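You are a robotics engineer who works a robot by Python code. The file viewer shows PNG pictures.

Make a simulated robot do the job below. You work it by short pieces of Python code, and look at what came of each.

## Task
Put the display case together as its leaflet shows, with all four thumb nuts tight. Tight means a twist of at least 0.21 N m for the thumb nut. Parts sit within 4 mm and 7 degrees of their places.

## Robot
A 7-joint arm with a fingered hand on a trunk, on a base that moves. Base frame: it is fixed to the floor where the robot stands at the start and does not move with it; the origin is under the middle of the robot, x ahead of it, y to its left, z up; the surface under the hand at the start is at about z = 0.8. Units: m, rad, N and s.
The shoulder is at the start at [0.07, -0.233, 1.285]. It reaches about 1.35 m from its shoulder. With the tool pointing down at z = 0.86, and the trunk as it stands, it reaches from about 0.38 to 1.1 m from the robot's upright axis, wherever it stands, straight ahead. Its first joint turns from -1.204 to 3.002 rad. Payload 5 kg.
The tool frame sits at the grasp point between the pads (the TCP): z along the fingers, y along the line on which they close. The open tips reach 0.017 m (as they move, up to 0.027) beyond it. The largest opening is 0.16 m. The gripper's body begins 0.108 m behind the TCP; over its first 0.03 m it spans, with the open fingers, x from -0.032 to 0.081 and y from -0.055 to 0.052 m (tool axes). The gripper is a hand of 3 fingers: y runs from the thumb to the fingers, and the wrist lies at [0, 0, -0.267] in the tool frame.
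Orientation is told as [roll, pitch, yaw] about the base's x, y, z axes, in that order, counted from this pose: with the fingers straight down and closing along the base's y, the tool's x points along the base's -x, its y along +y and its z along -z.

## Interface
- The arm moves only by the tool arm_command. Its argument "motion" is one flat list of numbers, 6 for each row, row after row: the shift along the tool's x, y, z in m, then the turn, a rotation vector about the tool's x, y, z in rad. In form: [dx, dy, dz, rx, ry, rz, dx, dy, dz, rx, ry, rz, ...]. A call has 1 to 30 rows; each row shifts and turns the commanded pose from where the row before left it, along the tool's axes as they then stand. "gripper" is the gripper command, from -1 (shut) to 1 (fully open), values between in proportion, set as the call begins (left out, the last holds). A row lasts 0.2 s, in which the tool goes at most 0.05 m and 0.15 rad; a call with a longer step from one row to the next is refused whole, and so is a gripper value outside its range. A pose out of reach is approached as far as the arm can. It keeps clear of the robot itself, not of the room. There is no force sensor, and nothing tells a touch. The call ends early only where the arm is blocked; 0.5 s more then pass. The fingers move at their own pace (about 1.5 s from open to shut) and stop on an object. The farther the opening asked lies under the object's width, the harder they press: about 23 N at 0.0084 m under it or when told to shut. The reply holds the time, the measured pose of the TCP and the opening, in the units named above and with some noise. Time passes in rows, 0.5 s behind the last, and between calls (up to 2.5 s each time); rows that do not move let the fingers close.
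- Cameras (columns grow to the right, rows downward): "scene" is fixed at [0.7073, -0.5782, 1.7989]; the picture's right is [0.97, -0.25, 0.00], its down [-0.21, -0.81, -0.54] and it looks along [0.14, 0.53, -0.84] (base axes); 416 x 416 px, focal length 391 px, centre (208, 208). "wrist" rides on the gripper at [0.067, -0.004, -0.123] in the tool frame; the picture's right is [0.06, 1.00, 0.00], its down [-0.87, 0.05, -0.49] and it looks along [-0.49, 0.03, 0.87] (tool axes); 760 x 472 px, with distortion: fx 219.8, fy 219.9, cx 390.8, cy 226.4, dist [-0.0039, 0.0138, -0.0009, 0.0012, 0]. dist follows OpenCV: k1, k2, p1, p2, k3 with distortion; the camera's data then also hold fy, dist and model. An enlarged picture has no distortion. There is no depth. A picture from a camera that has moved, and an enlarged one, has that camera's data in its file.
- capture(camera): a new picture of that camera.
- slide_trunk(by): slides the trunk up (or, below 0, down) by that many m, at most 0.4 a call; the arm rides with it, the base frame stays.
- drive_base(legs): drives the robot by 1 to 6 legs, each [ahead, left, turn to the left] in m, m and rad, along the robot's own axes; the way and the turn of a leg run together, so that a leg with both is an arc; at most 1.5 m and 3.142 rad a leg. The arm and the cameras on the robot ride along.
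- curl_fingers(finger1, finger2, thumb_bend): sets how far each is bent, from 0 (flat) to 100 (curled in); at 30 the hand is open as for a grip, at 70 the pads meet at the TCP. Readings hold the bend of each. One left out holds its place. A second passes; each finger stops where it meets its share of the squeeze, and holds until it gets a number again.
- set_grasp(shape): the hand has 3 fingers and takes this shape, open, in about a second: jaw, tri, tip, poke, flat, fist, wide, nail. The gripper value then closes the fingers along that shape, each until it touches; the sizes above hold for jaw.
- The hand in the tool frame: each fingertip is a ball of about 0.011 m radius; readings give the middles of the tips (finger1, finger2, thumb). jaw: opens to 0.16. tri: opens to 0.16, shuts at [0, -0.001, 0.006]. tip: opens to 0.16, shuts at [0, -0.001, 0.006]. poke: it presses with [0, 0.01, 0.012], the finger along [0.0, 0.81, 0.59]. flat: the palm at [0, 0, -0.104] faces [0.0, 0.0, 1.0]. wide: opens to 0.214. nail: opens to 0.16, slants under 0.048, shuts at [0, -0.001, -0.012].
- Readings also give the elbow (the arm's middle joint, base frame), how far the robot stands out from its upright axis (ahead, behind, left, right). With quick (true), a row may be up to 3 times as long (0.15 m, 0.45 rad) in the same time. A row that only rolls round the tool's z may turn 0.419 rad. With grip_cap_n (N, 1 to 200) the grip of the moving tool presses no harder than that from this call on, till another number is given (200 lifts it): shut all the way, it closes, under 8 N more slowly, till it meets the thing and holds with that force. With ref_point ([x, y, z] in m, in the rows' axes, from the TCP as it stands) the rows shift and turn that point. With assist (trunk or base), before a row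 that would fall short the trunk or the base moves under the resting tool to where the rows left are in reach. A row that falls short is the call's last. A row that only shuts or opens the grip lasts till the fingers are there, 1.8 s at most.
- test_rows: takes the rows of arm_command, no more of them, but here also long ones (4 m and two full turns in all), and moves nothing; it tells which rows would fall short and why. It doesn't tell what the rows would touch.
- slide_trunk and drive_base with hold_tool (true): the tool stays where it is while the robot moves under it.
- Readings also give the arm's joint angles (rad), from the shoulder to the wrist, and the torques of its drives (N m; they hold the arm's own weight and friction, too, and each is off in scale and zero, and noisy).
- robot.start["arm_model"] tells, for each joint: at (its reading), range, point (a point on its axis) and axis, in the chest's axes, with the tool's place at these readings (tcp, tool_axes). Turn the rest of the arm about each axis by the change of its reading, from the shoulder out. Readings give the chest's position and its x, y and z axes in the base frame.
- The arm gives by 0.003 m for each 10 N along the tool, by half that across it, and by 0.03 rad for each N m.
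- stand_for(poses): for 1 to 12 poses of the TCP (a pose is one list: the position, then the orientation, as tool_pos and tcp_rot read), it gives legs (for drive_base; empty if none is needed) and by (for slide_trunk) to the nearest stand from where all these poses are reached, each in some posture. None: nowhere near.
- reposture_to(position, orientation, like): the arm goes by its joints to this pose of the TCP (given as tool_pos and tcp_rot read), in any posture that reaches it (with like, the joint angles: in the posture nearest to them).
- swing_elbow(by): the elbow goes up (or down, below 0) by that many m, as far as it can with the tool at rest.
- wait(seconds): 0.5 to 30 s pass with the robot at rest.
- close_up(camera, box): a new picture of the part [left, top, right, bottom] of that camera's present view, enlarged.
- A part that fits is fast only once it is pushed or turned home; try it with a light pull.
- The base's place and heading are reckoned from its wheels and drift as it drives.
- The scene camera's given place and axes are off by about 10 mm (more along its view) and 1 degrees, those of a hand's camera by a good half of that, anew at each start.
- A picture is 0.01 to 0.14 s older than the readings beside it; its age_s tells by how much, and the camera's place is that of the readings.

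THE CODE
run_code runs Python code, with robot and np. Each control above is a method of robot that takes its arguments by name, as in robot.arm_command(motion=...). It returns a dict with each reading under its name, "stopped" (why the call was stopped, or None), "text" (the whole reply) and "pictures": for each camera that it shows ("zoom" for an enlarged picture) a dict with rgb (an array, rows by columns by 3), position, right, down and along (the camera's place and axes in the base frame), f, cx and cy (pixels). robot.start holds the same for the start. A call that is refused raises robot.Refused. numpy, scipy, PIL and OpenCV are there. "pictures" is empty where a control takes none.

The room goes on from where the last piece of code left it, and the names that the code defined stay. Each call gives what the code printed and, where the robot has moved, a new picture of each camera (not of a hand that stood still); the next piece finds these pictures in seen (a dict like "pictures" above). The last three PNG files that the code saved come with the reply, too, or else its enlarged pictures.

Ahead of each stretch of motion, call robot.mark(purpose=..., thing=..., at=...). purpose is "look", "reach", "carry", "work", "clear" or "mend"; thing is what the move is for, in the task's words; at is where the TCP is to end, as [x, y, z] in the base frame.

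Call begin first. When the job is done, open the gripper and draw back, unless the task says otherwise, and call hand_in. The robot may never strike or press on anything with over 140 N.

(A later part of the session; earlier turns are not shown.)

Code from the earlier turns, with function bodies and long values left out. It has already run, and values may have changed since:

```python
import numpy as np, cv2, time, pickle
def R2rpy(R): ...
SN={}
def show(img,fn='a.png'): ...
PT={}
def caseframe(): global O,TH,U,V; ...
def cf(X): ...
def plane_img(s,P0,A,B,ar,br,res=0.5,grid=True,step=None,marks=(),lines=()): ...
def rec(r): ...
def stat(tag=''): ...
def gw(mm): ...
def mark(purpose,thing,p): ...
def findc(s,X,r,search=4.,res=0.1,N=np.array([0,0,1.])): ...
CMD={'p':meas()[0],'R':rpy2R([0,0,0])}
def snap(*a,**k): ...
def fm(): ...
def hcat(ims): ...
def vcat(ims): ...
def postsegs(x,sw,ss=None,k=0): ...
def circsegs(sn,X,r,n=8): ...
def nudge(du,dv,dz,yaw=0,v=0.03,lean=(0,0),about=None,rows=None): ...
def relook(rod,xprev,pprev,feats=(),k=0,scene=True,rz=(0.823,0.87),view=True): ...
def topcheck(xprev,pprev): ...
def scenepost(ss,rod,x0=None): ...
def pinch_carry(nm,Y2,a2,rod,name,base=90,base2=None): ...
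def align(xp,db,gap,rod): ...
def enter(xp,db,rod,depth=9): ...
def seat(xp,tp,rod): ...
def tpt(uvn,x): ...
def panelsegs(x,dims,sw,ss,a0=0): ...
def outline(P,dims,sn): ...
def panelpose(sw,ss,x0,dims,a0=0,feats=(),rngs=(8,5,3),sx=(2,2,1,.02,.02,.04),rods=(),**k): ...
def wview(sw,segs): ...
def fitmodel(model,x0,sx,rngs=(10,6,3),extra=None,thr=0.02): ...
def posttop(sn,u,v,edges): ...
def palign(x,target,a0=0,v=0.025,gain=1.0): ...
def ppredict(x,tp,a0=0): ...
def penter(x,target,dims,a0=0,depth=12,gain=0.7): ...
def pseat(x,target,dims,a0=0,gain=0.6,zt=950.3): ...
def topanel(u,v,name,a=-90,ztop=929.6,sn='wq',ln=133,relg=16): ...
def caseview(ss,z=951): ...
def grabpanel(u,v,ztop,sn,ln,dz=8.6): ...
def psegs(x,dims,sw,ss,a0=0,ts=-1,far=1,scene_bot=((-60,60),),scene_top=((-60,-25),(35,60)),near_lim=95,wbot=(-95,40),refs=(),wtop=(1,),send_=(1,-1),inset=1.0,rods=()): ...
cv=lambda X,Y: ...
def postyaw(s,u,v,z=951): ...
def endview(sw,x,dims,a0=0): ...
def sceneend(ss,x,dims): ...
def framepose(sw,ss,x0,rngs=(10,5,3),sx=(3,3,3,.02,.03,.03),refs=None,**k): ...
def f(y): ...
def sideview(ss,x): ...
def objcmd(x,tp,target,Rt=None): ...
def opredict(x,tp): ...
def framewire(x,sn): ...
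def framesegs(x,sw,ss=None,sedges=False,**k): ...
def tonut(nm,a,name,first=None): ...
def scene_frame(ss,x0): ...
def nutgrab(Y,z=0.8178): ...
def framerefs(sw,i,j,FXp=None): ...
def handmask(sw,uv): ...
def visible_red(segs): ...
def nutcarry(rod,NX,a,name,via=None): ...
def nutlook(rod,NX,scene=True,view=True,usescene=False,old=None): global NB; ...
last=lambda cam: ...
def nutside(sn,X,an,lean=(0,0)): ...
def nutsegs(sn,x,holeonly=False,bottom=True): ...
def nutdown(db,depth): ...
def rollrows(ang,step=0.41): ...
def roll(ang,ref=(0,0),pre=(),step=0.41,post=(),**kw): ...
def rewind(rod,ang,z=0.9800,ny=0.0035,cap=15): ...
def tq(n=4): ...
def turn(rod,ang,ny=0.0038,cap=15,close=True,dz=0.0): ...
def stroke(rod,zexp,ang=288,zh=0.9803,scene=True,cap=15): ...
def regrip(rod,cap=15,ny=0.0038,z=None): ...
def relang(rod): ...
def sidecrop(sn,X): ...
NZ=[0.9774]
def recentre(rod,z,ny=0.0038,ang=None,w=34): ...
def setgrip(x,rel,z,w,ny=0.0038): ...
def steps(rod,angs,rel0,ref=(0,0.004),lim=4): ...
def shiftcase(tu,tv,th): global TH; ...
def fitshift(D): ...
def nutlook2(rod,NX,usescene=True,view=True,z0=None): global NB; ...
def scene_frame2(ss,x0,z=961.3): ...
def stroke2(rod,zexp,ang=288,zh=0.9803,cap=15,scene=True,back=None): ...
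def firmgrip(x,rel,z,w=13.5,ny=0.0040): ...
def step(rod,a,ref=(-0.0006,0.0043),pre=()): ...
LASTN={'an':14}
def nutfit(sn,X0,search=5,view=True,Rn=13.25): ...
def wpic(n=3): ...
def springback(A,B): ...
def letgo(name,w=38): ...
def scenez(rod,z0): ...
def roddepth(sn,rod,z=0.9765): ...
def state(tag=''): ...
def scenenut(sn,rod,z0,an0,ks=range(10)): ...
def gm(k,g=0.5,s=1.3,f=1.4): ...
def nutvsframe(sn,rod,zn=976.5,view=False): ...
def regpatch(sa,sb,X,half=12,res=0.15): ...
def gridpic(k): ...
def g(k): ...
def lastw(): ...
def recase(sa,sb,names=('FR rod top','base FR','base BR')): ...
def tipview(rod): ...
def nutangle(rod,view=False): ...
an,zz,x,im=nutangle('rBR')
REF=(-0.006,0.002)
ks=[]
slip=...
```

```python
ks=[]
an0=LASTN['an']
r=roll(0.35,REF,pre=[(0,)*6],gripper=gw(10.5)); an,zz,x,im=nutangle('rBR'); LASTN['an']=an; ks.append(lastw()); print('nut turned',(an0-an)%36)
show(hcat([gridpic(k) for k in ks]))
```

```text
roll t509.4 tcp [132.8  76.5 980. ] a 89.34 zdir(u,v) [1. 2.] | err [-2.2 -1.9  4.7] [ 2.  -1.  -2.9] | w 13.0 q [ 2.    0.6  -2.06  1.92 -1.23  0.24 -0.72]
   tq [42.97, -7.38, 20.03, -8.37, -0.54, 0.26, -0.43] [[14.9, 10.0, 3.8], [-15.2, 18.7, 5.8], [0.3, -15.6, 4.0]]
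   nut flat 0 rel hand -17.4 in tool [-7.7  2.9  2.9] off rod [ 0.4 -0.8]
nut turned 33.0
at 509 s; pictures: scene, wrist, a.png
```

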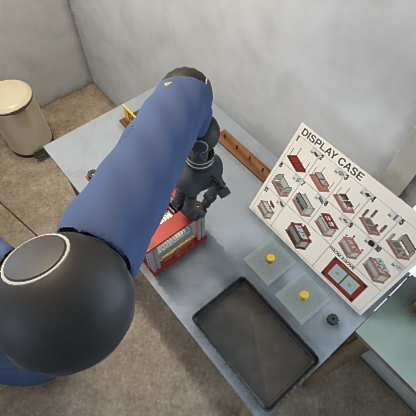

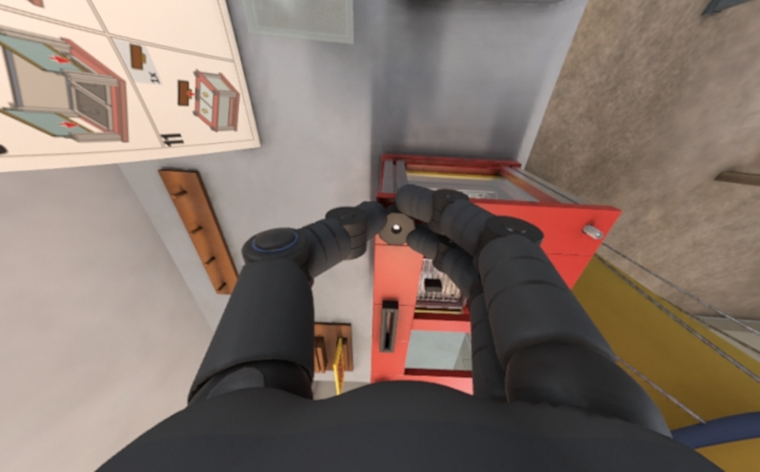

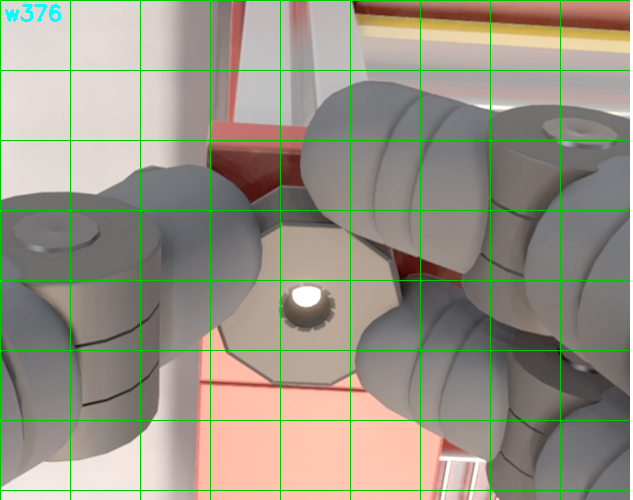

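```python
REF=(-0.0068,0.0025); ks=[]
for i in range(3):
    slip,t7,im=step('rBR',0.42,ref=REF); ks.append(lastw())
    if slip>12 or t7>-0.05: break
show(hcat([gridpic(k) for k in ks]))
```

```text
roll t510.5 tcp [133.3  74.6 979.3] a 65.28 zdir(u,v) [-1.7 -1.4] | err [-2.1 -0.8  4. ] [-1.4  1.7 -2.9] | w 12.9 q [ 1.98  0.61 -2.03  1.92 -1.26  0.24 -0.31]
   tq [44.06, -5.89, 21.06, -7.09, -0.39, 0.71, -0.3] [[15.0, 11.0, 4.0], [-14.4, 19.3, 7.4], [0.3, -15.6, 4.0]]
   nut flat -3 rel hand 3.8 in tool [-7.1  3.2  3.3] off rod [ 0.5 -0.3]
   hand turned 24.2, slip 21.2, j7 -0.30
at 511 s; pictures: scene, wrist, a.png
```

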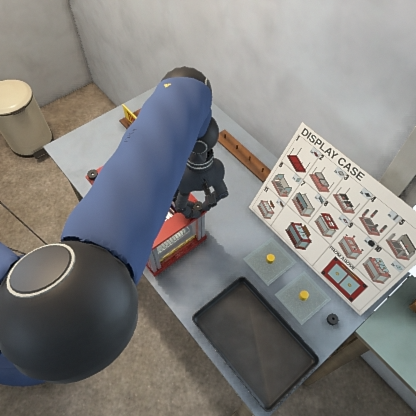

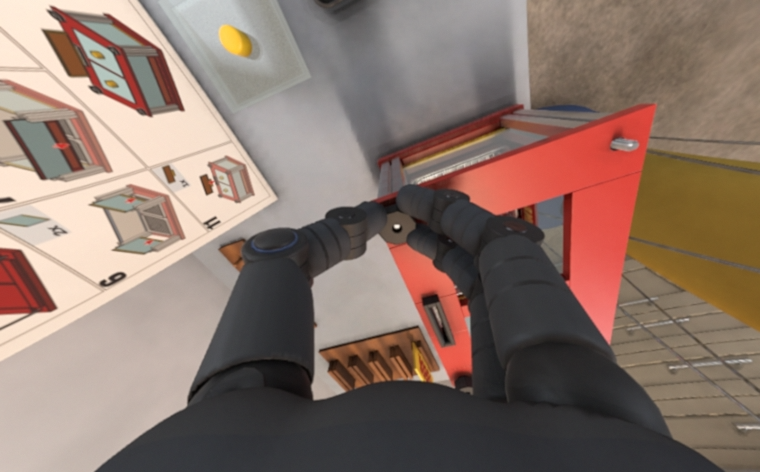

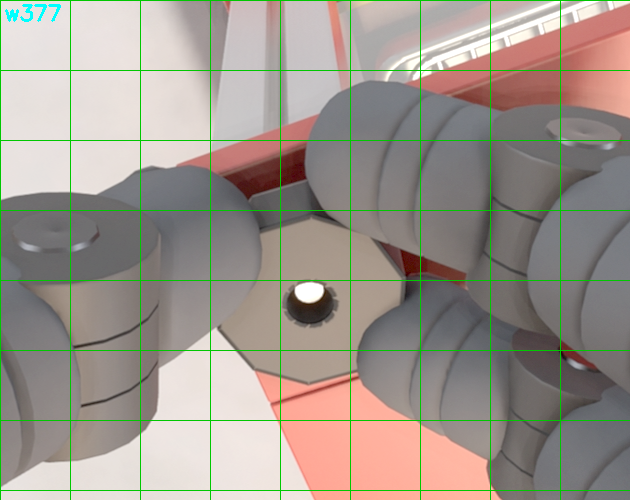

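```python
mark('mend','third thumb nut',CMD['p'])
r=roll(0.0001,(0,0),pre=[(0,)*6]*2+[(-0.0064,-0.0026,-0.0015,0,0,0)],gripper=gw(32),grip_cap_n=200)
def nutangle(rod,view=False):
    sw='w%d'%(len(SN)+100); snap(sw,'wrist',(335,165,461,265),S=5); p,R=fm()
    Y,an,ap,im=nutfit(sw,np.r_[PT[rod][:2],NZ[0]],4,Rn=13.25)
    ah=np.degrees(R2rpy(R)[2]-TH); x=R.T@(Y-p)
    print('   nut flat %.0f'%an,'rel hand %.1f'%((an-ah+18)%36-18),'in tool',np.round(x*1e3,1),'off rod',np.round((cf(Y)-cf(PT[rod]))[:2]*1e3,1)); return an,Y[2],x,im
an,zz,x,im=nutangle('rBR'); k=lastw(); print('depth',roddepth(k,'rBR')[0]); z,im2=scenez('rBR',0.9762); show(hcat([gridpic(k),im2]))
```

```text
roll t512.2 tcp [128.5  79.5 978.4] a 65.68 zdir(u,v) [-0.1 -7.6] | err [-2.2 -0.9  1.6] [-7.6  0.2  4.2] | w 33.2 q [ 1.98  0.59 -2.02  1.91 -1.26  0.24 -0.31]
   tq [48.5, -4.76, 25.29, -10.73, -0.04, -0.38, -0.36] [[15.2, 27.2, 6.8], [-15.5, 27.6, 6.0], [0.0, -28.0, 4.9]]
   nut flat -2 rel hand 4.4 in tool [-0.7  4.9  2.4] off rod [1.  0.5]
depth 4.3999999999999915
   scene z 975.17 miss [0.12 0.15]
at 512 s; pictures: scene, wrist, a.png
```

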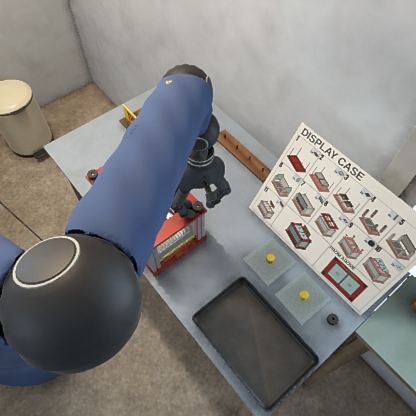

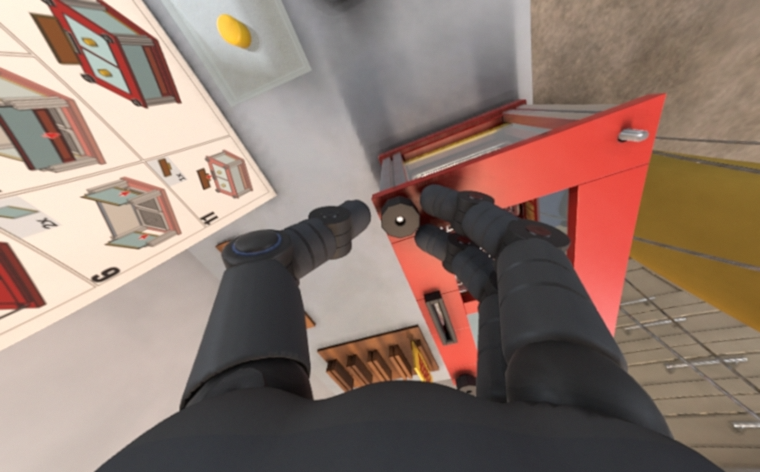

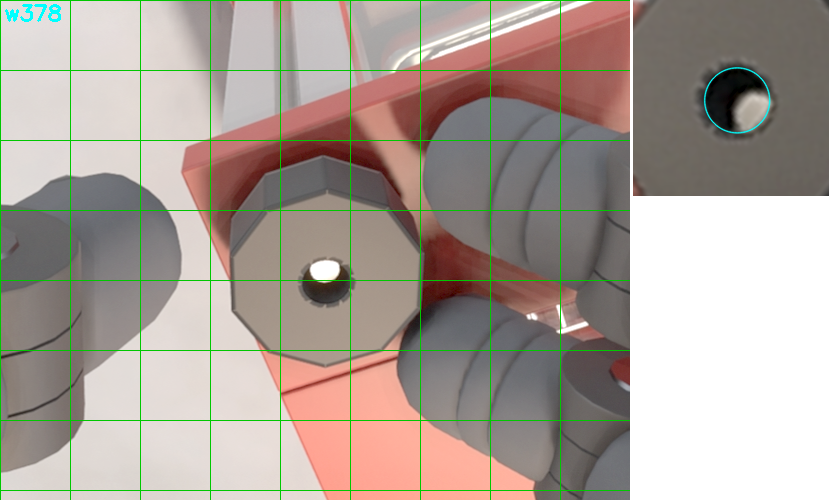

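```python
A0=wpic()
r=roll(0.0001,(0,0),pre=[(-0.0005,0.0004,0.002,0,0,0)]); springback(A0,wpic())
an,zz,x,im=nutangle('rBR'); tipview('rBR')
```

```text
roll t512.6 tcp [128.2  79.1 978.2] a 65.68 zdir(u,v) [-1.1 -7.2] | err [-1.9 -1.2  3.4] [-7.2  1.1  4.3] | w 33.7 q [ 1.98  0.59 -2.02  1.91 -1.26  0.24 -0.31]
   tq [46.7, -6.22, 23.63, -9.74, -0.15, -0.79, -0.26] [[15.2, 27.2, 6.8], [-15.5, 27.6, 6.0], [0.0, -28.0, 4.9]]
   hand turned (mrad, u v z) [ 0.1  0.4 -0.2] shift [-0.3 -0.2 -0.2] n 195 med res 0.27 => twist 0.01 N m
   nut flat -2 rel hand 4.3 in tool [-0.5  4.5  2.1] off rod [ 0.9 -0.4]
at 513 s; pictures: scene, wrist, a.png
```

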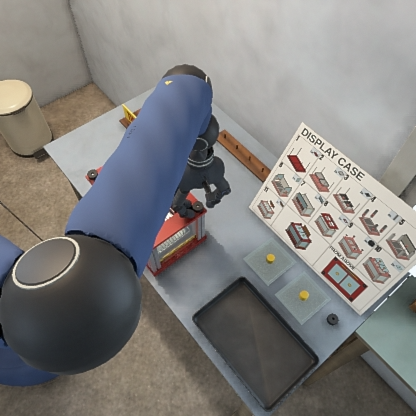

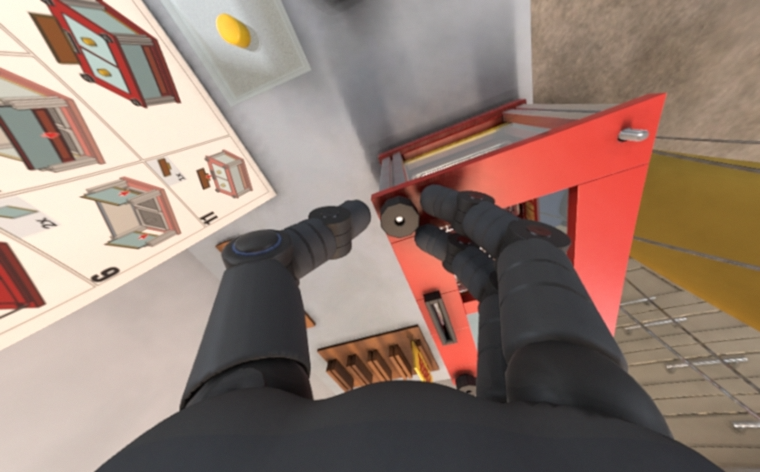

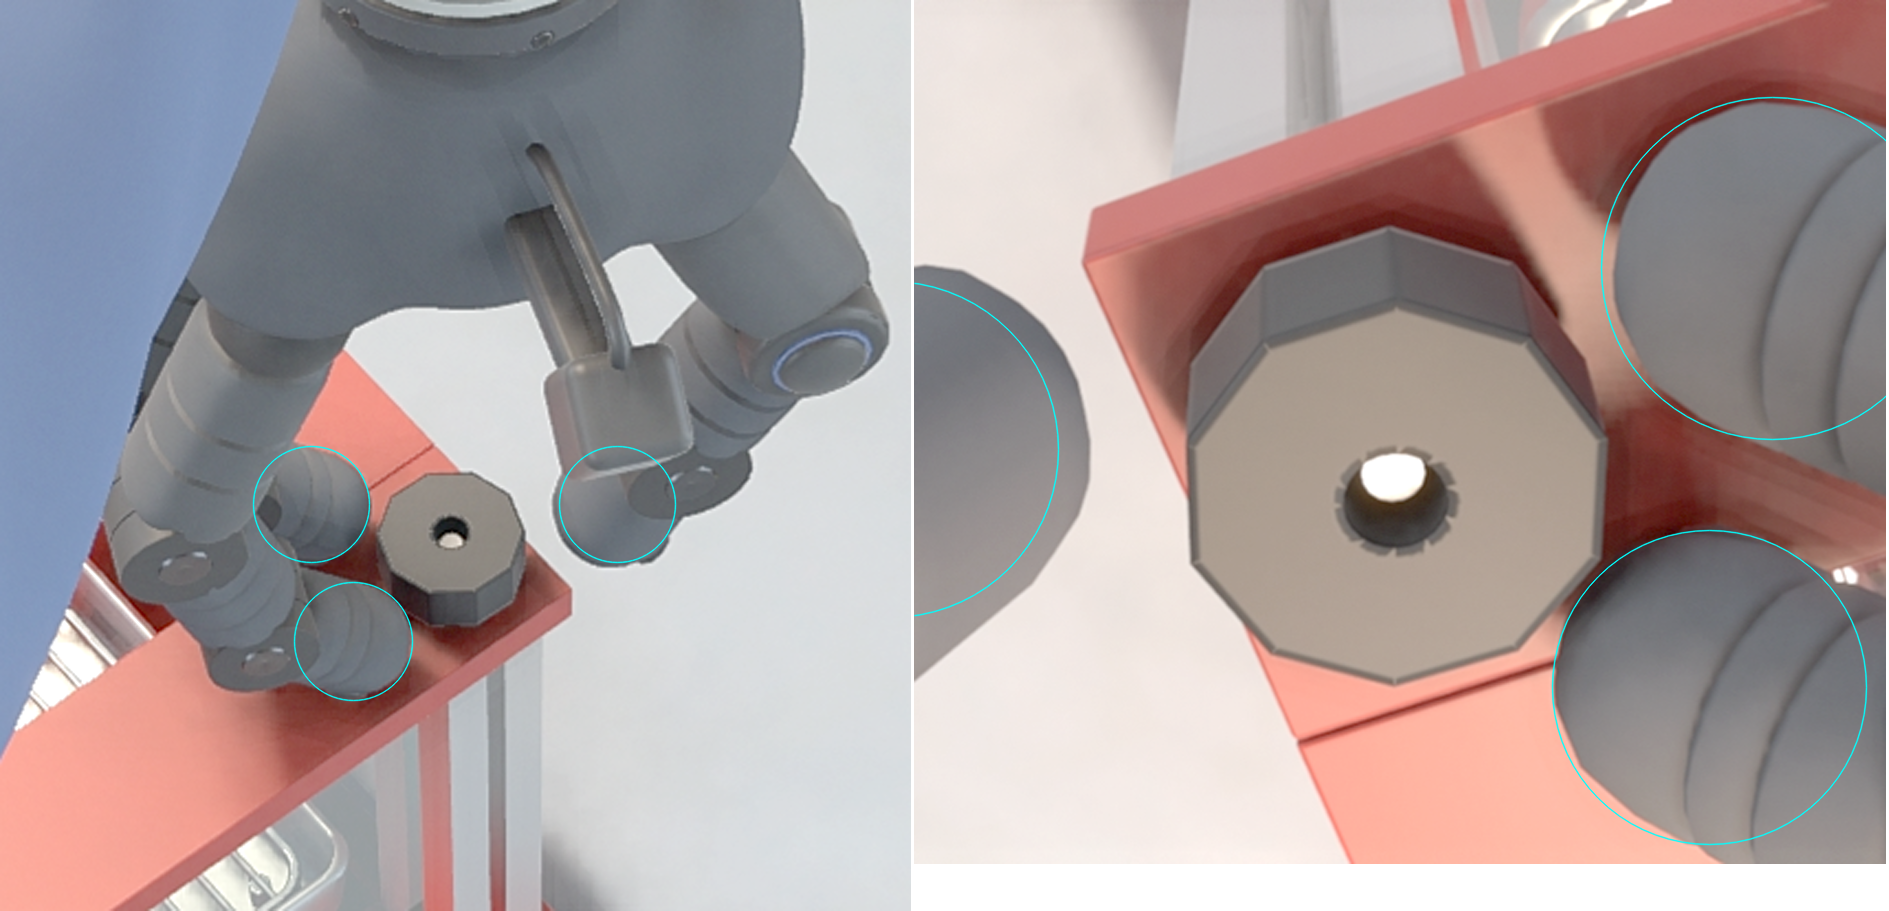

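```python
mark('work','third thumb nut',CMD['p'])
AF=wpic()
r=rec(robot.curl_fingers(finger1=68.0,finger2=68.0,thumb_bend=68.0)); stat('curl'); print(r['bend'],r['fingertips'],r['joint torques']); springback(AF,wpic())
an,zz,x,im=nutangle('rBR'); LASTN['an']=an; ks=[lastw()]
show(hcat([gridpic(k) for k in ks]))
```

```text
curl t513.9 tcp [127.9  76.9 979.2] a 65.68 zdir(u,v) [-3.8 -6. ] | err [-2.1 -3.4  4.4] [-6.   3.8  4.3] | w 18.7 q [ 1.98  0.59 -2.02  1.92 -1.26  0.24 -0.31]
[69.0, 68.0, 68.0] [[0.0145, 0.0137, 0.0056], [-0.0145, 0.0142, 0.0061], [-0.0001, -0.0168, 0.0055]] [45.97, -6.63, 22.76, -12.52, 0.3, -1.53, -0.19]
   hand turned (mrad, u v z) [-1.   1.1  0.9] shift [-0.5 -0.4 -0.2] n 210 med res 0.38 => twist -0.03 N m
   nut flat 4 rel hand 10.3 in tool [-0.7  3.5  2.9] off rod [ 0.8 -0.5]
at 514 s; pictures: scene, wrist, a.png
```

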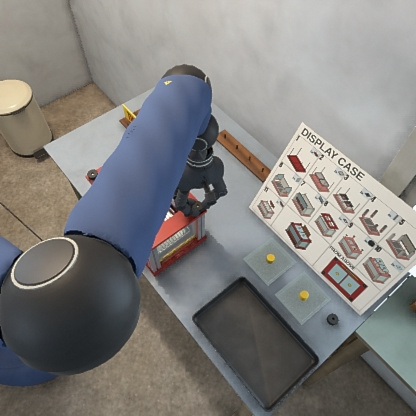

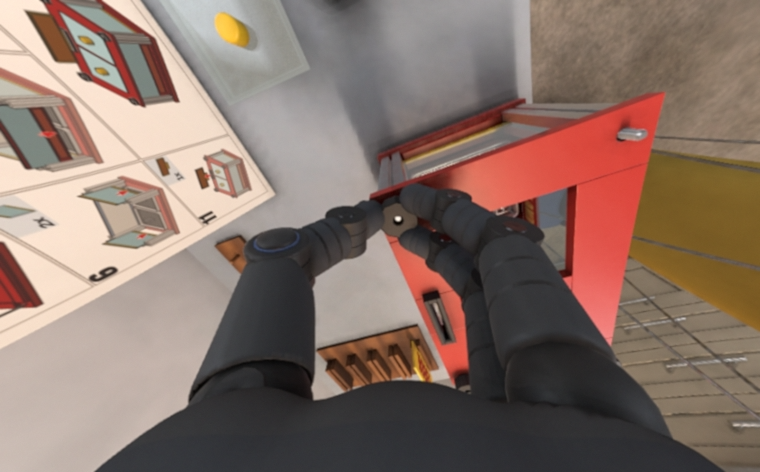

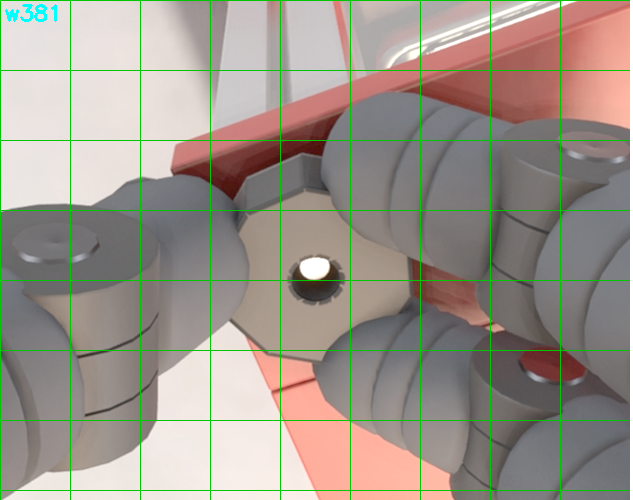

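```python
r=roll(0.0001,(0,0),pre=[(0,0,-0.0028,0,0,0)]); springback(AF,wpic())
r=rec(robot.curl_fingers(finger1=69.8,finger2=69.8,thumb_bend=70.0)); stat('curl'); print(r['bend'],r['fingertips'],r['joint torques']); springback(AF,wpic())
an,zz,x,im=nutangle('rBR'); LASTN['an']=an; ks=[lastw()]
slip,t7,im=step('rBR',0.35,ref=(-0.0005,0.004)); ks.append(lastw())
show(hcat([gridpic(k) for k in ks]))
```

```text
roll t514.6 tcp [128.2  79.1 979.9] a 65.74 zdir(u,v) [ 2.4 -4.4] | err [-1.9 -1.2  2.3] [-4.4 -2.4  5.4] | w 18.7 q [ 1.98  0.59 -2.03  1.92 -1.25  0.24 -0.3 ]
   tq [47.44, -4.39, 25.53, -9.95, 0.0, 0.14, -0.24] [[15.5, 15.6, 6.6], [-15.0, 16.3, 6.4], [-0.4, -16.0, 4.8]]
   hand turned (mrad, u v z) [ 3.9 -0.9  0.5] shift [-0.   0.1  0.1] n 210 med res 0.21 => twist -0.02 N m
curl t515.9 tcp [128.5  79.  980.3] a 65.68 zdir(u,v) [-3.  -4.1] | err [-1.5 -1.2  2.7] [-4.1  3.   4.4] | w 18.3 q [ 1.98  0.59 -2.03  1.92 -1.25  0.24 -0.3 ]
[68.0, 67.0, 68.0] [[0.0155, 0.0156, 0.0066], [-0.0152, 0.016, 0.0073], [-0.0004, -0.0145, 0.0034]] [47.83, -7.49, 25.19, -7.56, 0.19, 0.57, -0.34]
   hand turned (mrad, u v z) [ 5.   0.3 -0.6] shift [ 0.3 -0.2  0.5] n 210 med res 0.22 => twist 0.02 N m
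   nut flat 4 rel hand 10.4 in tool [-0.7  5.4  3.3] off rod [ 0.7 -0.5]
roll t517.0 tcp [129.6  76.8 980.7] a 45.40 zdir(u,v) [2.8 2.8] | err [-1.5 -2.5  3.1] [ 2.8 -2.8  0.4] | w 16.8 q [ 1.99  0.6  -2.03  1.92 -1.25  0.24  0.05]
   tq [45.72, -7.83, 24.5, -7.7, 0.71, 1.35, -0.27] [[15.5, 12.0, 6.5], [-15.2, 16.3, 7.2], [-0.3, -15.7, 6.9]]
   nut flat -12 rel hand 14.6 in tool [-1.1  4.8  4.7] off rod [ 0.7 -0.6]
   hand turned 20.3, slip 4.3, j7 -0.27
at 517 s; pictures: scene, wrist, a.png
```

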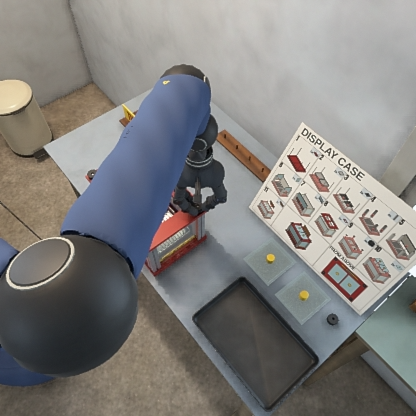

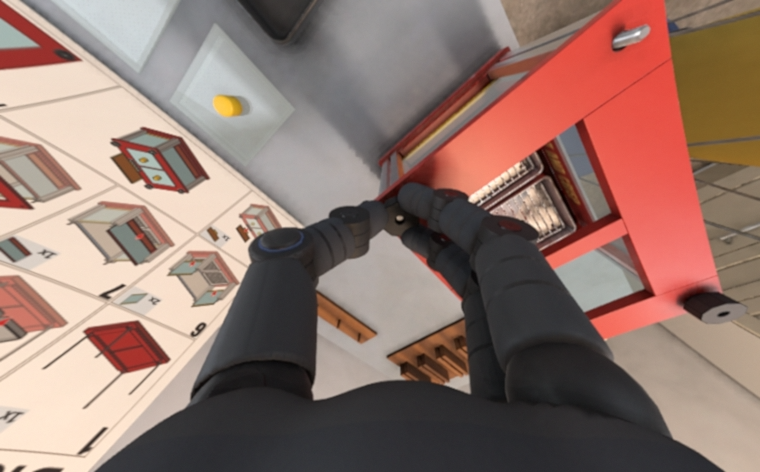

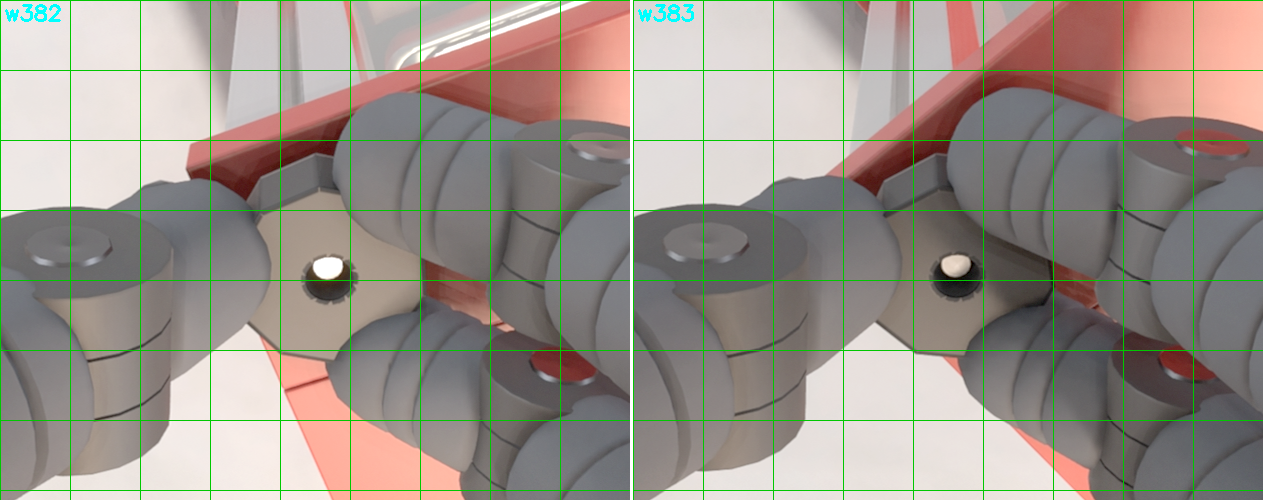

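```python
ks=[]
for i in range(3):
    slip,t7,im=step('rBR',0.4,ref=(-0.0006,0.0045)); ks.append(lastw())
    if slip>12 or t7>0.1: break
show(hcat([gridpic(k) for k in ks]))
```

```text
roll t518.1 tcp [129.  76. 981.] a 22.71 zdir(u,v) [ 1.3 -0.5] | err [-2.9 -1.7  3.4] [-0.5 -1.3  4.4] | w 18.9 q [ 1.99  0.6  -2.04  1.92 -1.25  0.24  0.44]
   tq [46.52, -7.16, 25.4, -10.65, 0.57, -0.48, -0.4] [[14.8, 14.1, 7.8], [-14.9, 15.9, 6.7], [-0.3, -15.7, 6.9]]
   nut flat 3 rel hand 16.3 in tool [0.1 5.1 4.3] off rod [ 0. -1.]
   hand turned 22.7, slip 1.7, j7 -0.40
roll t519.3 tcp [130.7  74.3 980.2] a -0.55 zdir(u,v) [-3. -5.] | err [-1.3 -1.6  2.6] [-5.   3.  -1.6] | w 17.8 q [ 1.97  0.61 -2.    1.92 -1.28  0.23  0.84]
   tq [42.84, -7.4, 23.64, -8.97, 1.87, 0.56, -0.52] [[14.9, 14.7, 7.6], [-14.9, 15.9, 6.7], [0.2, -14.7, 5.0]]
   nut flat 16 rel hand 16.6 in tool [-0.2  5.2  4. ] off rod [ 1.  -0.3]
   hand turned 23.3, slip 0.3, j7 -0.52
roll t520.4 tcp [130.4  75.1 981.5] a -23.24 zdir(u,v) [-2.9 -4.2] | err [-1.   0.9  3.9] [-4.2  2.9  2.4] | w 19.9 q [ 2.    0.6  -2.04  1.93 -1.24  0.25  1.25]
   tq [43.19, -8.47, 24.28, -4.67, 0.01, 1.53, -0.37] [[15.0, 17.0, 7.6], [-15.1, 12.2, 6.3], [-0.1, -15.4, 5.0]]
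   nut flat 2 rel hand -10.7 in tool [0.7 5.7 5.5] off rod [1.  0.6]
   hand turned 22.7, slip 8.7, j7 -0.37
at 520 s; pictures: scene, wrist, a.png
```

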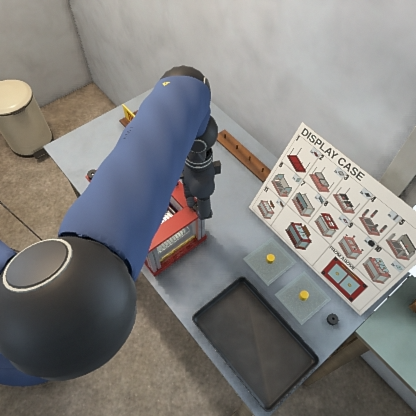

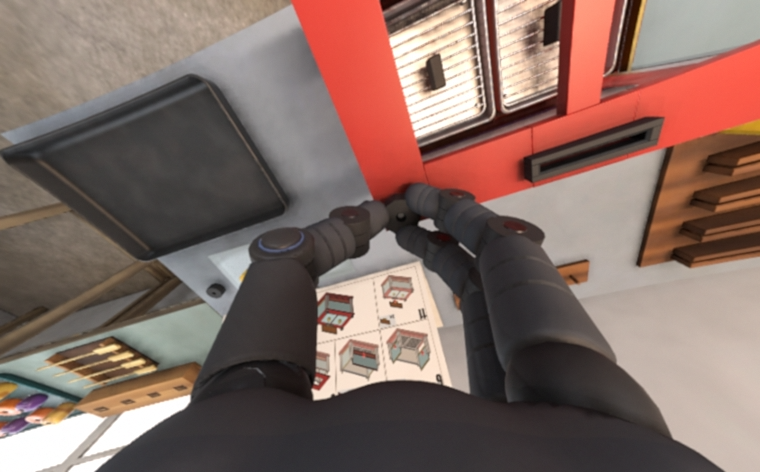

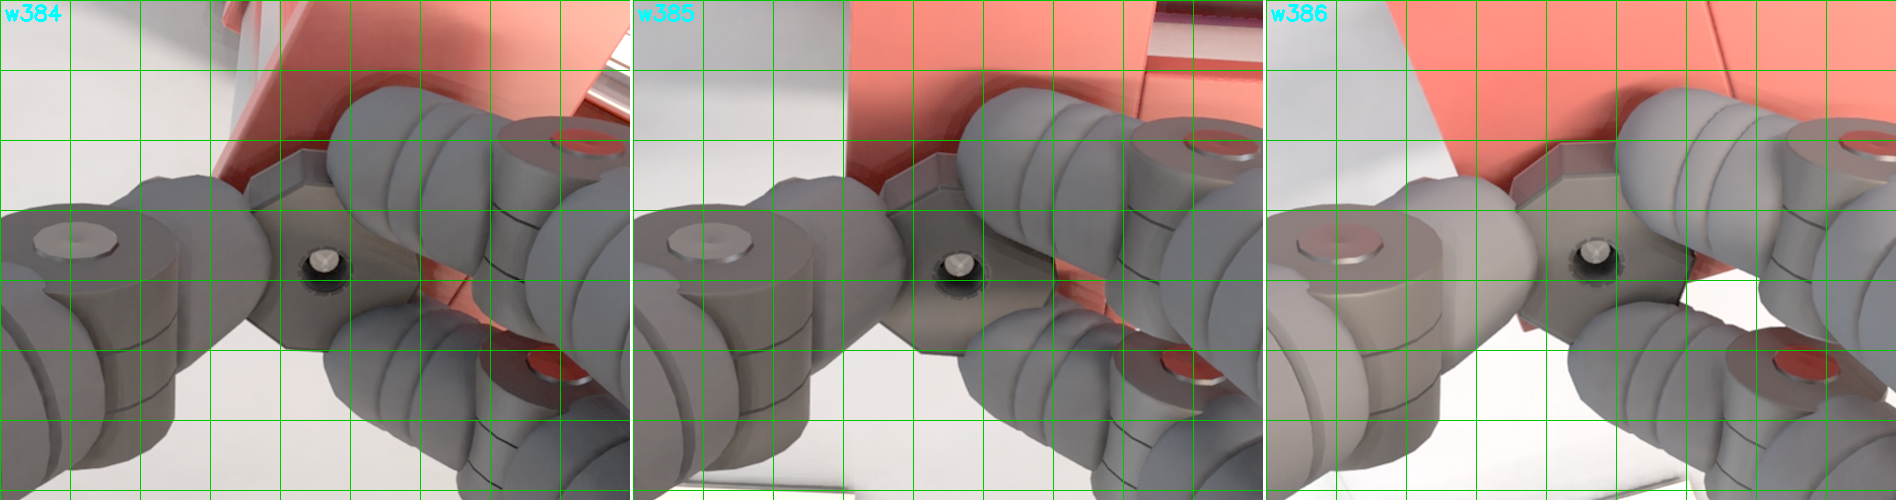

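```python
ks=[]
for i in range(3):
    slip,t7,im=step('rBR',0.44,ref=(-0.0003,0.0048),pre=[(0,0,0.001,0,0,0)] if i==0 else ()); ks.append(lastw())
    if slip>14 or t7>0.05: break
print([round(roddepth(k,'rBR')[0],2) for k in ks])
show(hcat([gridpic(k) for k in ks]))
```

```text
roll t521.7 tcp [126.4  70.7 981.4] a -48.74 zdir(u,v) [ 3.3 -3.8] | err [-3.6 -1.9  4.8] [-3.8 -3.3 -2.6] | w 16.2 q [ 1.98  0.6  -2.03  1.94 -1.25  0.24  1.7 ]
   tq [42.76, -7.32, 20.27, -12.09, 0.83, -1.85, -0.33] [[15.3, 12.4, 4.9], [-14.9, 17.8, 7.2], [0.4, -14.7, 6.0]]
   nut flat 5 rel hand 17.8 in tool [-1.4  5.5  4.5] off rod [-0.1  1.2]
   hand turned 25.5, slip -7.5, j7 -0.33
roll t522.8 tcp [126.6  71.1 982.1] a -74.12 zdir(u,v) [ 1.9 -6.7] | err [-1.6 -0.6  5.5] [-6.7 -1.9 -5.6] | w 20.4 q [ 1.99  0.6  -2.03  1.93 -1.26  0.24  2.14]
   tq [42.86, -9.47, 25.32, -7.53, 1.62, 0.66, -0.24] [[15.7, 17.1, 8.0], [-14.9, 12.9, 6.4], [0.4, -14.7, 6.0]]
   nut flat -12 rel hand -9.8 in tool [0.9 5.9 5.2] off rod [0.6 1.1]
   hand turned 25.4, slip 8.4, j7 -0.24
roll t524.0 tcp [122.   70.6 980.9] a -99.27 zdir(u,v) [  2.2 -11.5] | err [-4.  -1.1  4.3] [-11.5  -2.2  -4.6] | w 15.0 q [ 1.96  0.6  -1.99  1.93 -1.29  0.23  2.58]
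   tq [44.42, -5.33, 21.15, -11.52, -0.9, -1.84, -0.37] [[14.5, 11.2, 6.1], [-15.3, 19.5, 8.2], [0.2, -15.2, 5.1]]
   nut flat -10 rel hand 17.3 in tool [-2.2  6.1  4.7] off rod [0.6 1.2]
   hand turned 25.1, slip 27.1, j7 -0.37
[np.float64(3.82), np.float64(3.87), np.float64(3.85)]
at 524 s; pictures: scene, wrist, a.png
```

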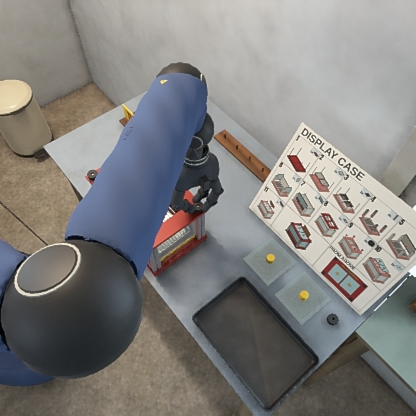

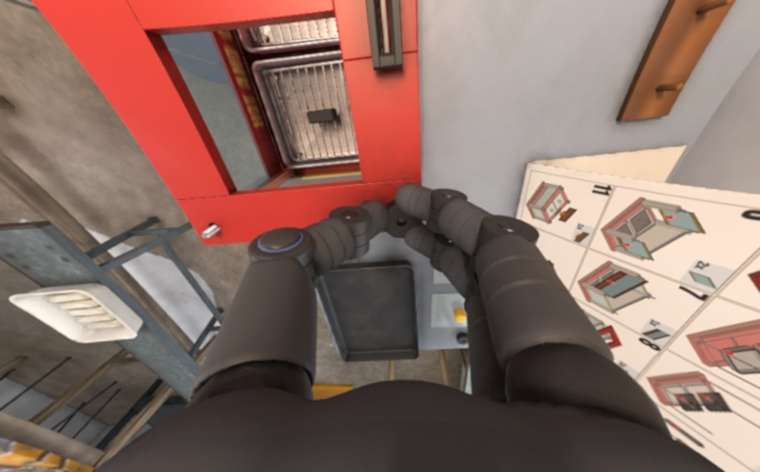

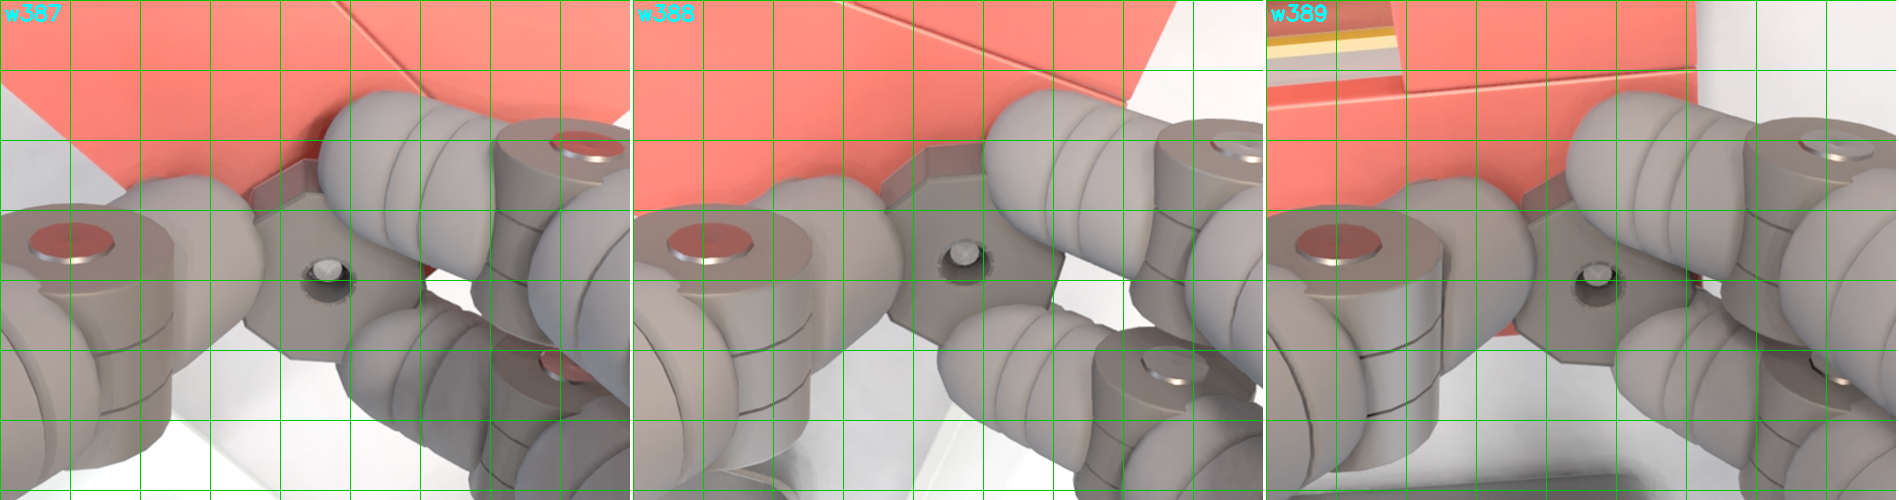

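```python
A0=wpic()
r=roll(-np.radians(165),(-0.0005,0.0048),pre=[(0,)*6]*2+[(0,0,-0.0015,0,0,0)],gripper=gw(38),grip_cap_n=200)
an,zz,x,im=nutangle('rBR'); k=lastw()
ims=[]
for kk in ['w323','w327','w378',k]:
    h,l,an2,ap,a,imd=roddepth(kk,'rBR'); print(kk,'a %.0f depth %.2f ap %.2f'%(a,h,ap)); ims.append(imd)
z,im2=scenez('rBR',0.9762)
sl=[k_ for k_ in SN if k_.startswith('s') and k_[1:].isdigit()][-2:]; print(sl)
for s_ in ['s328']+sl:
    X=np.r_[PT['rBR'][:2],0.9762]; Y=findc(s_,X,3.25,4)[0]
    ims.append(np.uint8(255*(plane_img(s_,Y,U,V,(-5,5),(-5,5),0.04,grid=False)/255.)**0.6))
show(hcat(ims))
```

```text
roll t527.3 tcp [127.8  79.6 979.6] a 66.08 zdir(u,v) [-2.4 -5.5] | err [-1.9 -0.9  1.5] [-5.5  2.4  1.6] | w 39.2 q [ 2.09  0.54 -2.19  1.93 -1.11  0.3  -0.28]
   tq [49.38, -5.6, 23.78, -12.68, -0.36, -0.46, -0.4] [[15.1, 30.2, 5.8], [-15.4, 29.6, 5.8], [-1.3, -30.9, 4.6]]
   nut flat -12 rel hand -6.1 in tool [-0.8  5.   3.9] off rod [0.  0.4]
w323 a 53 depth 4.17 ap 13.01
w327 a 94 depth 4.55 ap 13.01
w378 a 66 depth 4.40 ap 12.99
w390 a 66 depth 4.17 ap 13.03
   scene z 976.31 miss [0.44 0.56]
['s379', 's391']
at 527 s; pictures: scene, wrist, a.png
```

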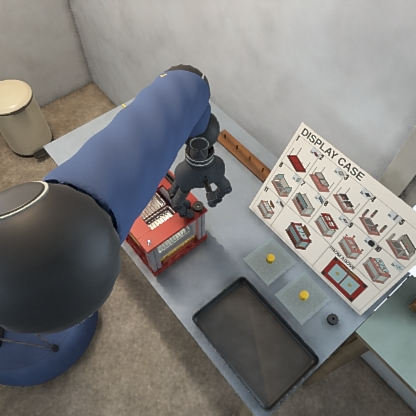

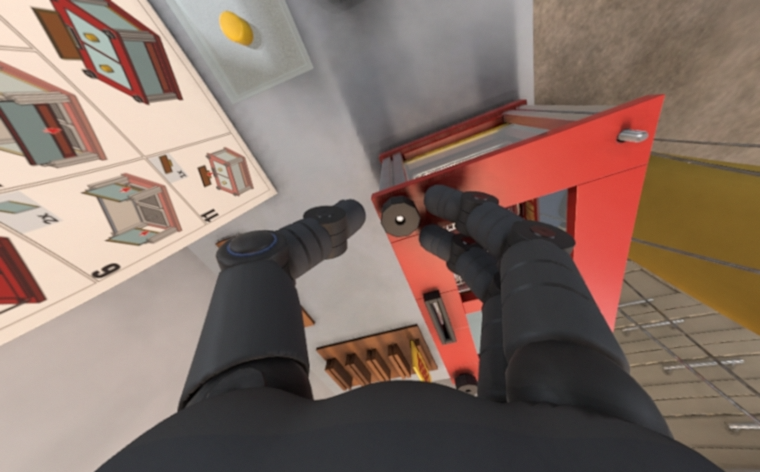

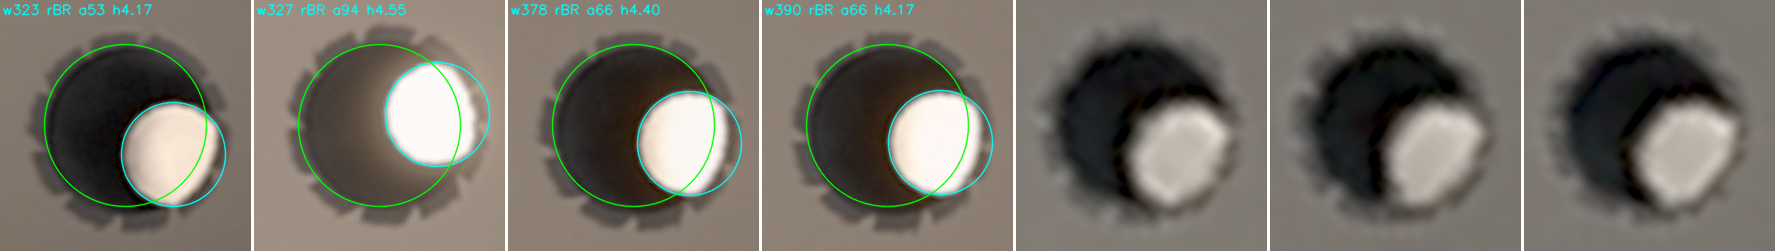

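```python
def fullgrip(x,dz=0.0,ny=0.0047,nx=-0.0004):
    rows=[(float(x[0]-nx),float(x[1]-ny),float(dz),0,0,0)]
    r=rec(robot.arm_command(motion=[float(v) for v in np.ravel(rows)],gripper=gw(30),grip_cap_n=200)); CMD['p']=CMD['p']+CMD['R']@np.array(rows[0][:3])
    r=rec(robot.curl_fingers(finger1=69.5,finger2=69.5,thumb_bend=70.0)); stat('curl'); print('  ',r['bend'],np.round(np.array(r['fingertips'])*1e3,1).tolist(),r['joint torques'])
mark('work','third thumb nut',CMD['p'])
fullgrip(x,0.0007)
an,zz,x,im=nutangle('rBR'); LASTN['an']=an; ks=[lastw()]
slip,t7,im=step('rBR',2.8,ref=(-0.0004,0.0047)); ks.append(lastw())
print('depth',roddepth(ks[-1],'rBR')[0])
show(hcat([gridpic(k) for k in ks]))
```

```text
curl t529.3 tcp [126.1  80.3 980.6] a 66.08 zdir(u,v) [ 0.6 -3.6] | err [-3.1 -0.2  3.2] [-3.6 -0.6  1.6] | w 19.7 q [ 2.09  0.54 -2.19  1.93 -1.11  0.29 -0.28]
   [67.0, 68.0, 70.0] [[15.2, 15.5, 7.8], [-15.1, 14.6, 7.6], [-0.7, -16.1, 5.8]] [42.18, -6.28, 19.07, -6.57, -0.76, 2.05, -0.09]
   nut flat -15 rel hand -9.0 in tool [0.5 5.2 4.1] off rod [-0.5  0.3]
roll t531.5 tcp [121.4  69.5 982.5] a -94.46 zdir(u,v) [-0.4 -5. ] | err [-4.7 -2.1  5.1] [-5.   0.4 -0.4] | w 8.4 q [ 1.98  0.6  -2.02  1.94 -1.26  0.24  2.51]
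   tq [45.9, -1.43, 17.84, -13.47, -1.37, -3.64, -0.3] [[15.1, 2.8, 2.3], [-15.4, 20.7, 8.1], [0.2, -15.4, 4.6]]
   nut flat -5 rel hand 17.5 in tool [-3.9  7.6  6. ] off rod [1.  1.4]
   hand turned 160.5, slip 26.5, j7 -0.30
depth 4.299999999999992
at 531 s; pictures: scene, wrist, a.png
```

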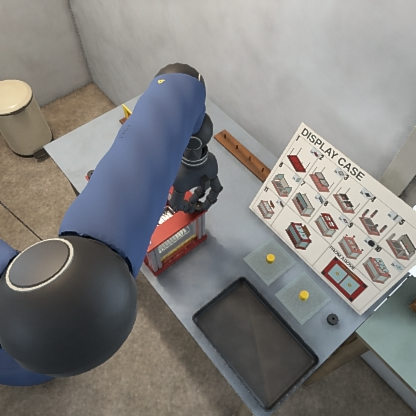

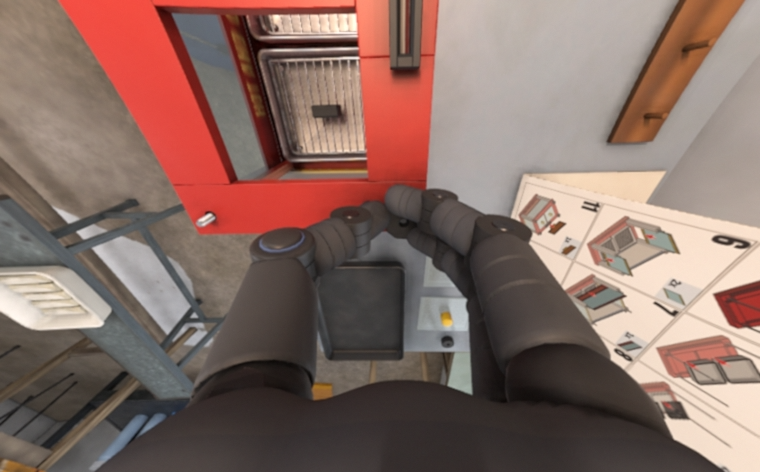

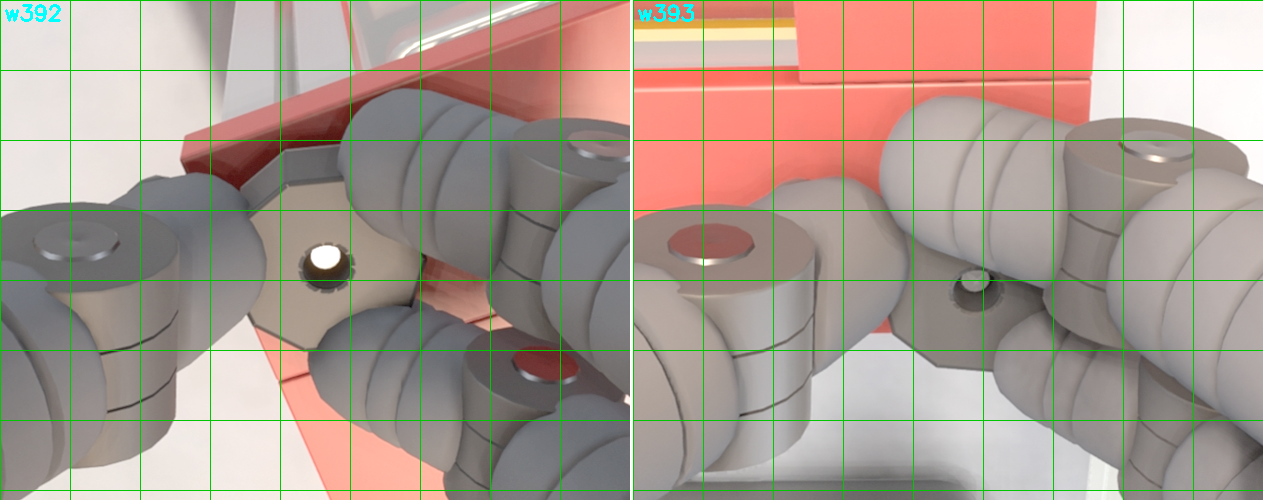

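```python
A0=wpic(); mark('clear','third thumb nut',CMD['p'])
r=rec(robot.arm_command(motion=[0.]*12,gripper=gw(38),grip_cap_n=200)); stat('open'); print(r['joint torques'],r['fingertips']); springback(A0,wpic())
an,zz,x,im=nutangle('rBR'); k=lastw(); ims=[]
for kk in ['w317','w319','w389',k]:
    h,l,an2,ap,a,imd=roddepth(kk,'rBR'); print(kk,'a %.0f depth %.2f ap %.2f'%(a,h,ap)); ims.append(imd)
z,im2=scenez('rBR',0.9762)
sl=[k_ for k_ in SN if k_.startswith('s') and k_[1:].isdigit()][-2:]; print(sl)
for s_ in ['s320']+sl:
    X=np.r_[PT['rBR'][:2],0.9762]; Y=findc(s_,X,3.25,4)[0]
    ims.append(np.uint8(255*(plane_img(s_,Y,U,V,(-5,5),(-5,5),0.04,grid=False)/255.)**0.6))
show(vcat([hcat(ims),gridpic(k)]))
```

```text
open t533.0 tcp [124.   69.9 980. ] a -94.46 zdir(u,v) [-0.4 -5. ] | err [-2.1 -1.8  2.6] [-5.   0.4 -0.4] | w 39.0 q [ 1.98  0.6  -2.02  1.94 -1.26  0.24  2.5 ]
[48.87, -4.25, 25.91, -11.0, -0.13, -0.11, -0.39] [[0.0147, 0.0311, 0.0065], [-0.0152, 0.0306, 0.0071], [-0.0001, -0.0309, 0.0049]]
   hand turned (mrad, u v z) [-1.   4.5  2.3] shift [ 2.   0.4 -1.7] n 290 med res 0.72 => twist -0.08 N m
   nut flat 5 rel hand -8.6 in tool [-0.8  7.1  3.5] off rod [0.3 2.1]
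w317 a -95 depth 4.67 ap 13.38
w319 a -95 depth 4.12 ap 13.44
w389 a -99 depth 3.85 ap 13.26
w394 a -94 depth 3.77 ap 13.41
   scene z 977.77 miss [0.68 0.86]
['s391', 's395']
at 533 s; pictures: scene, wrist, a.png
```

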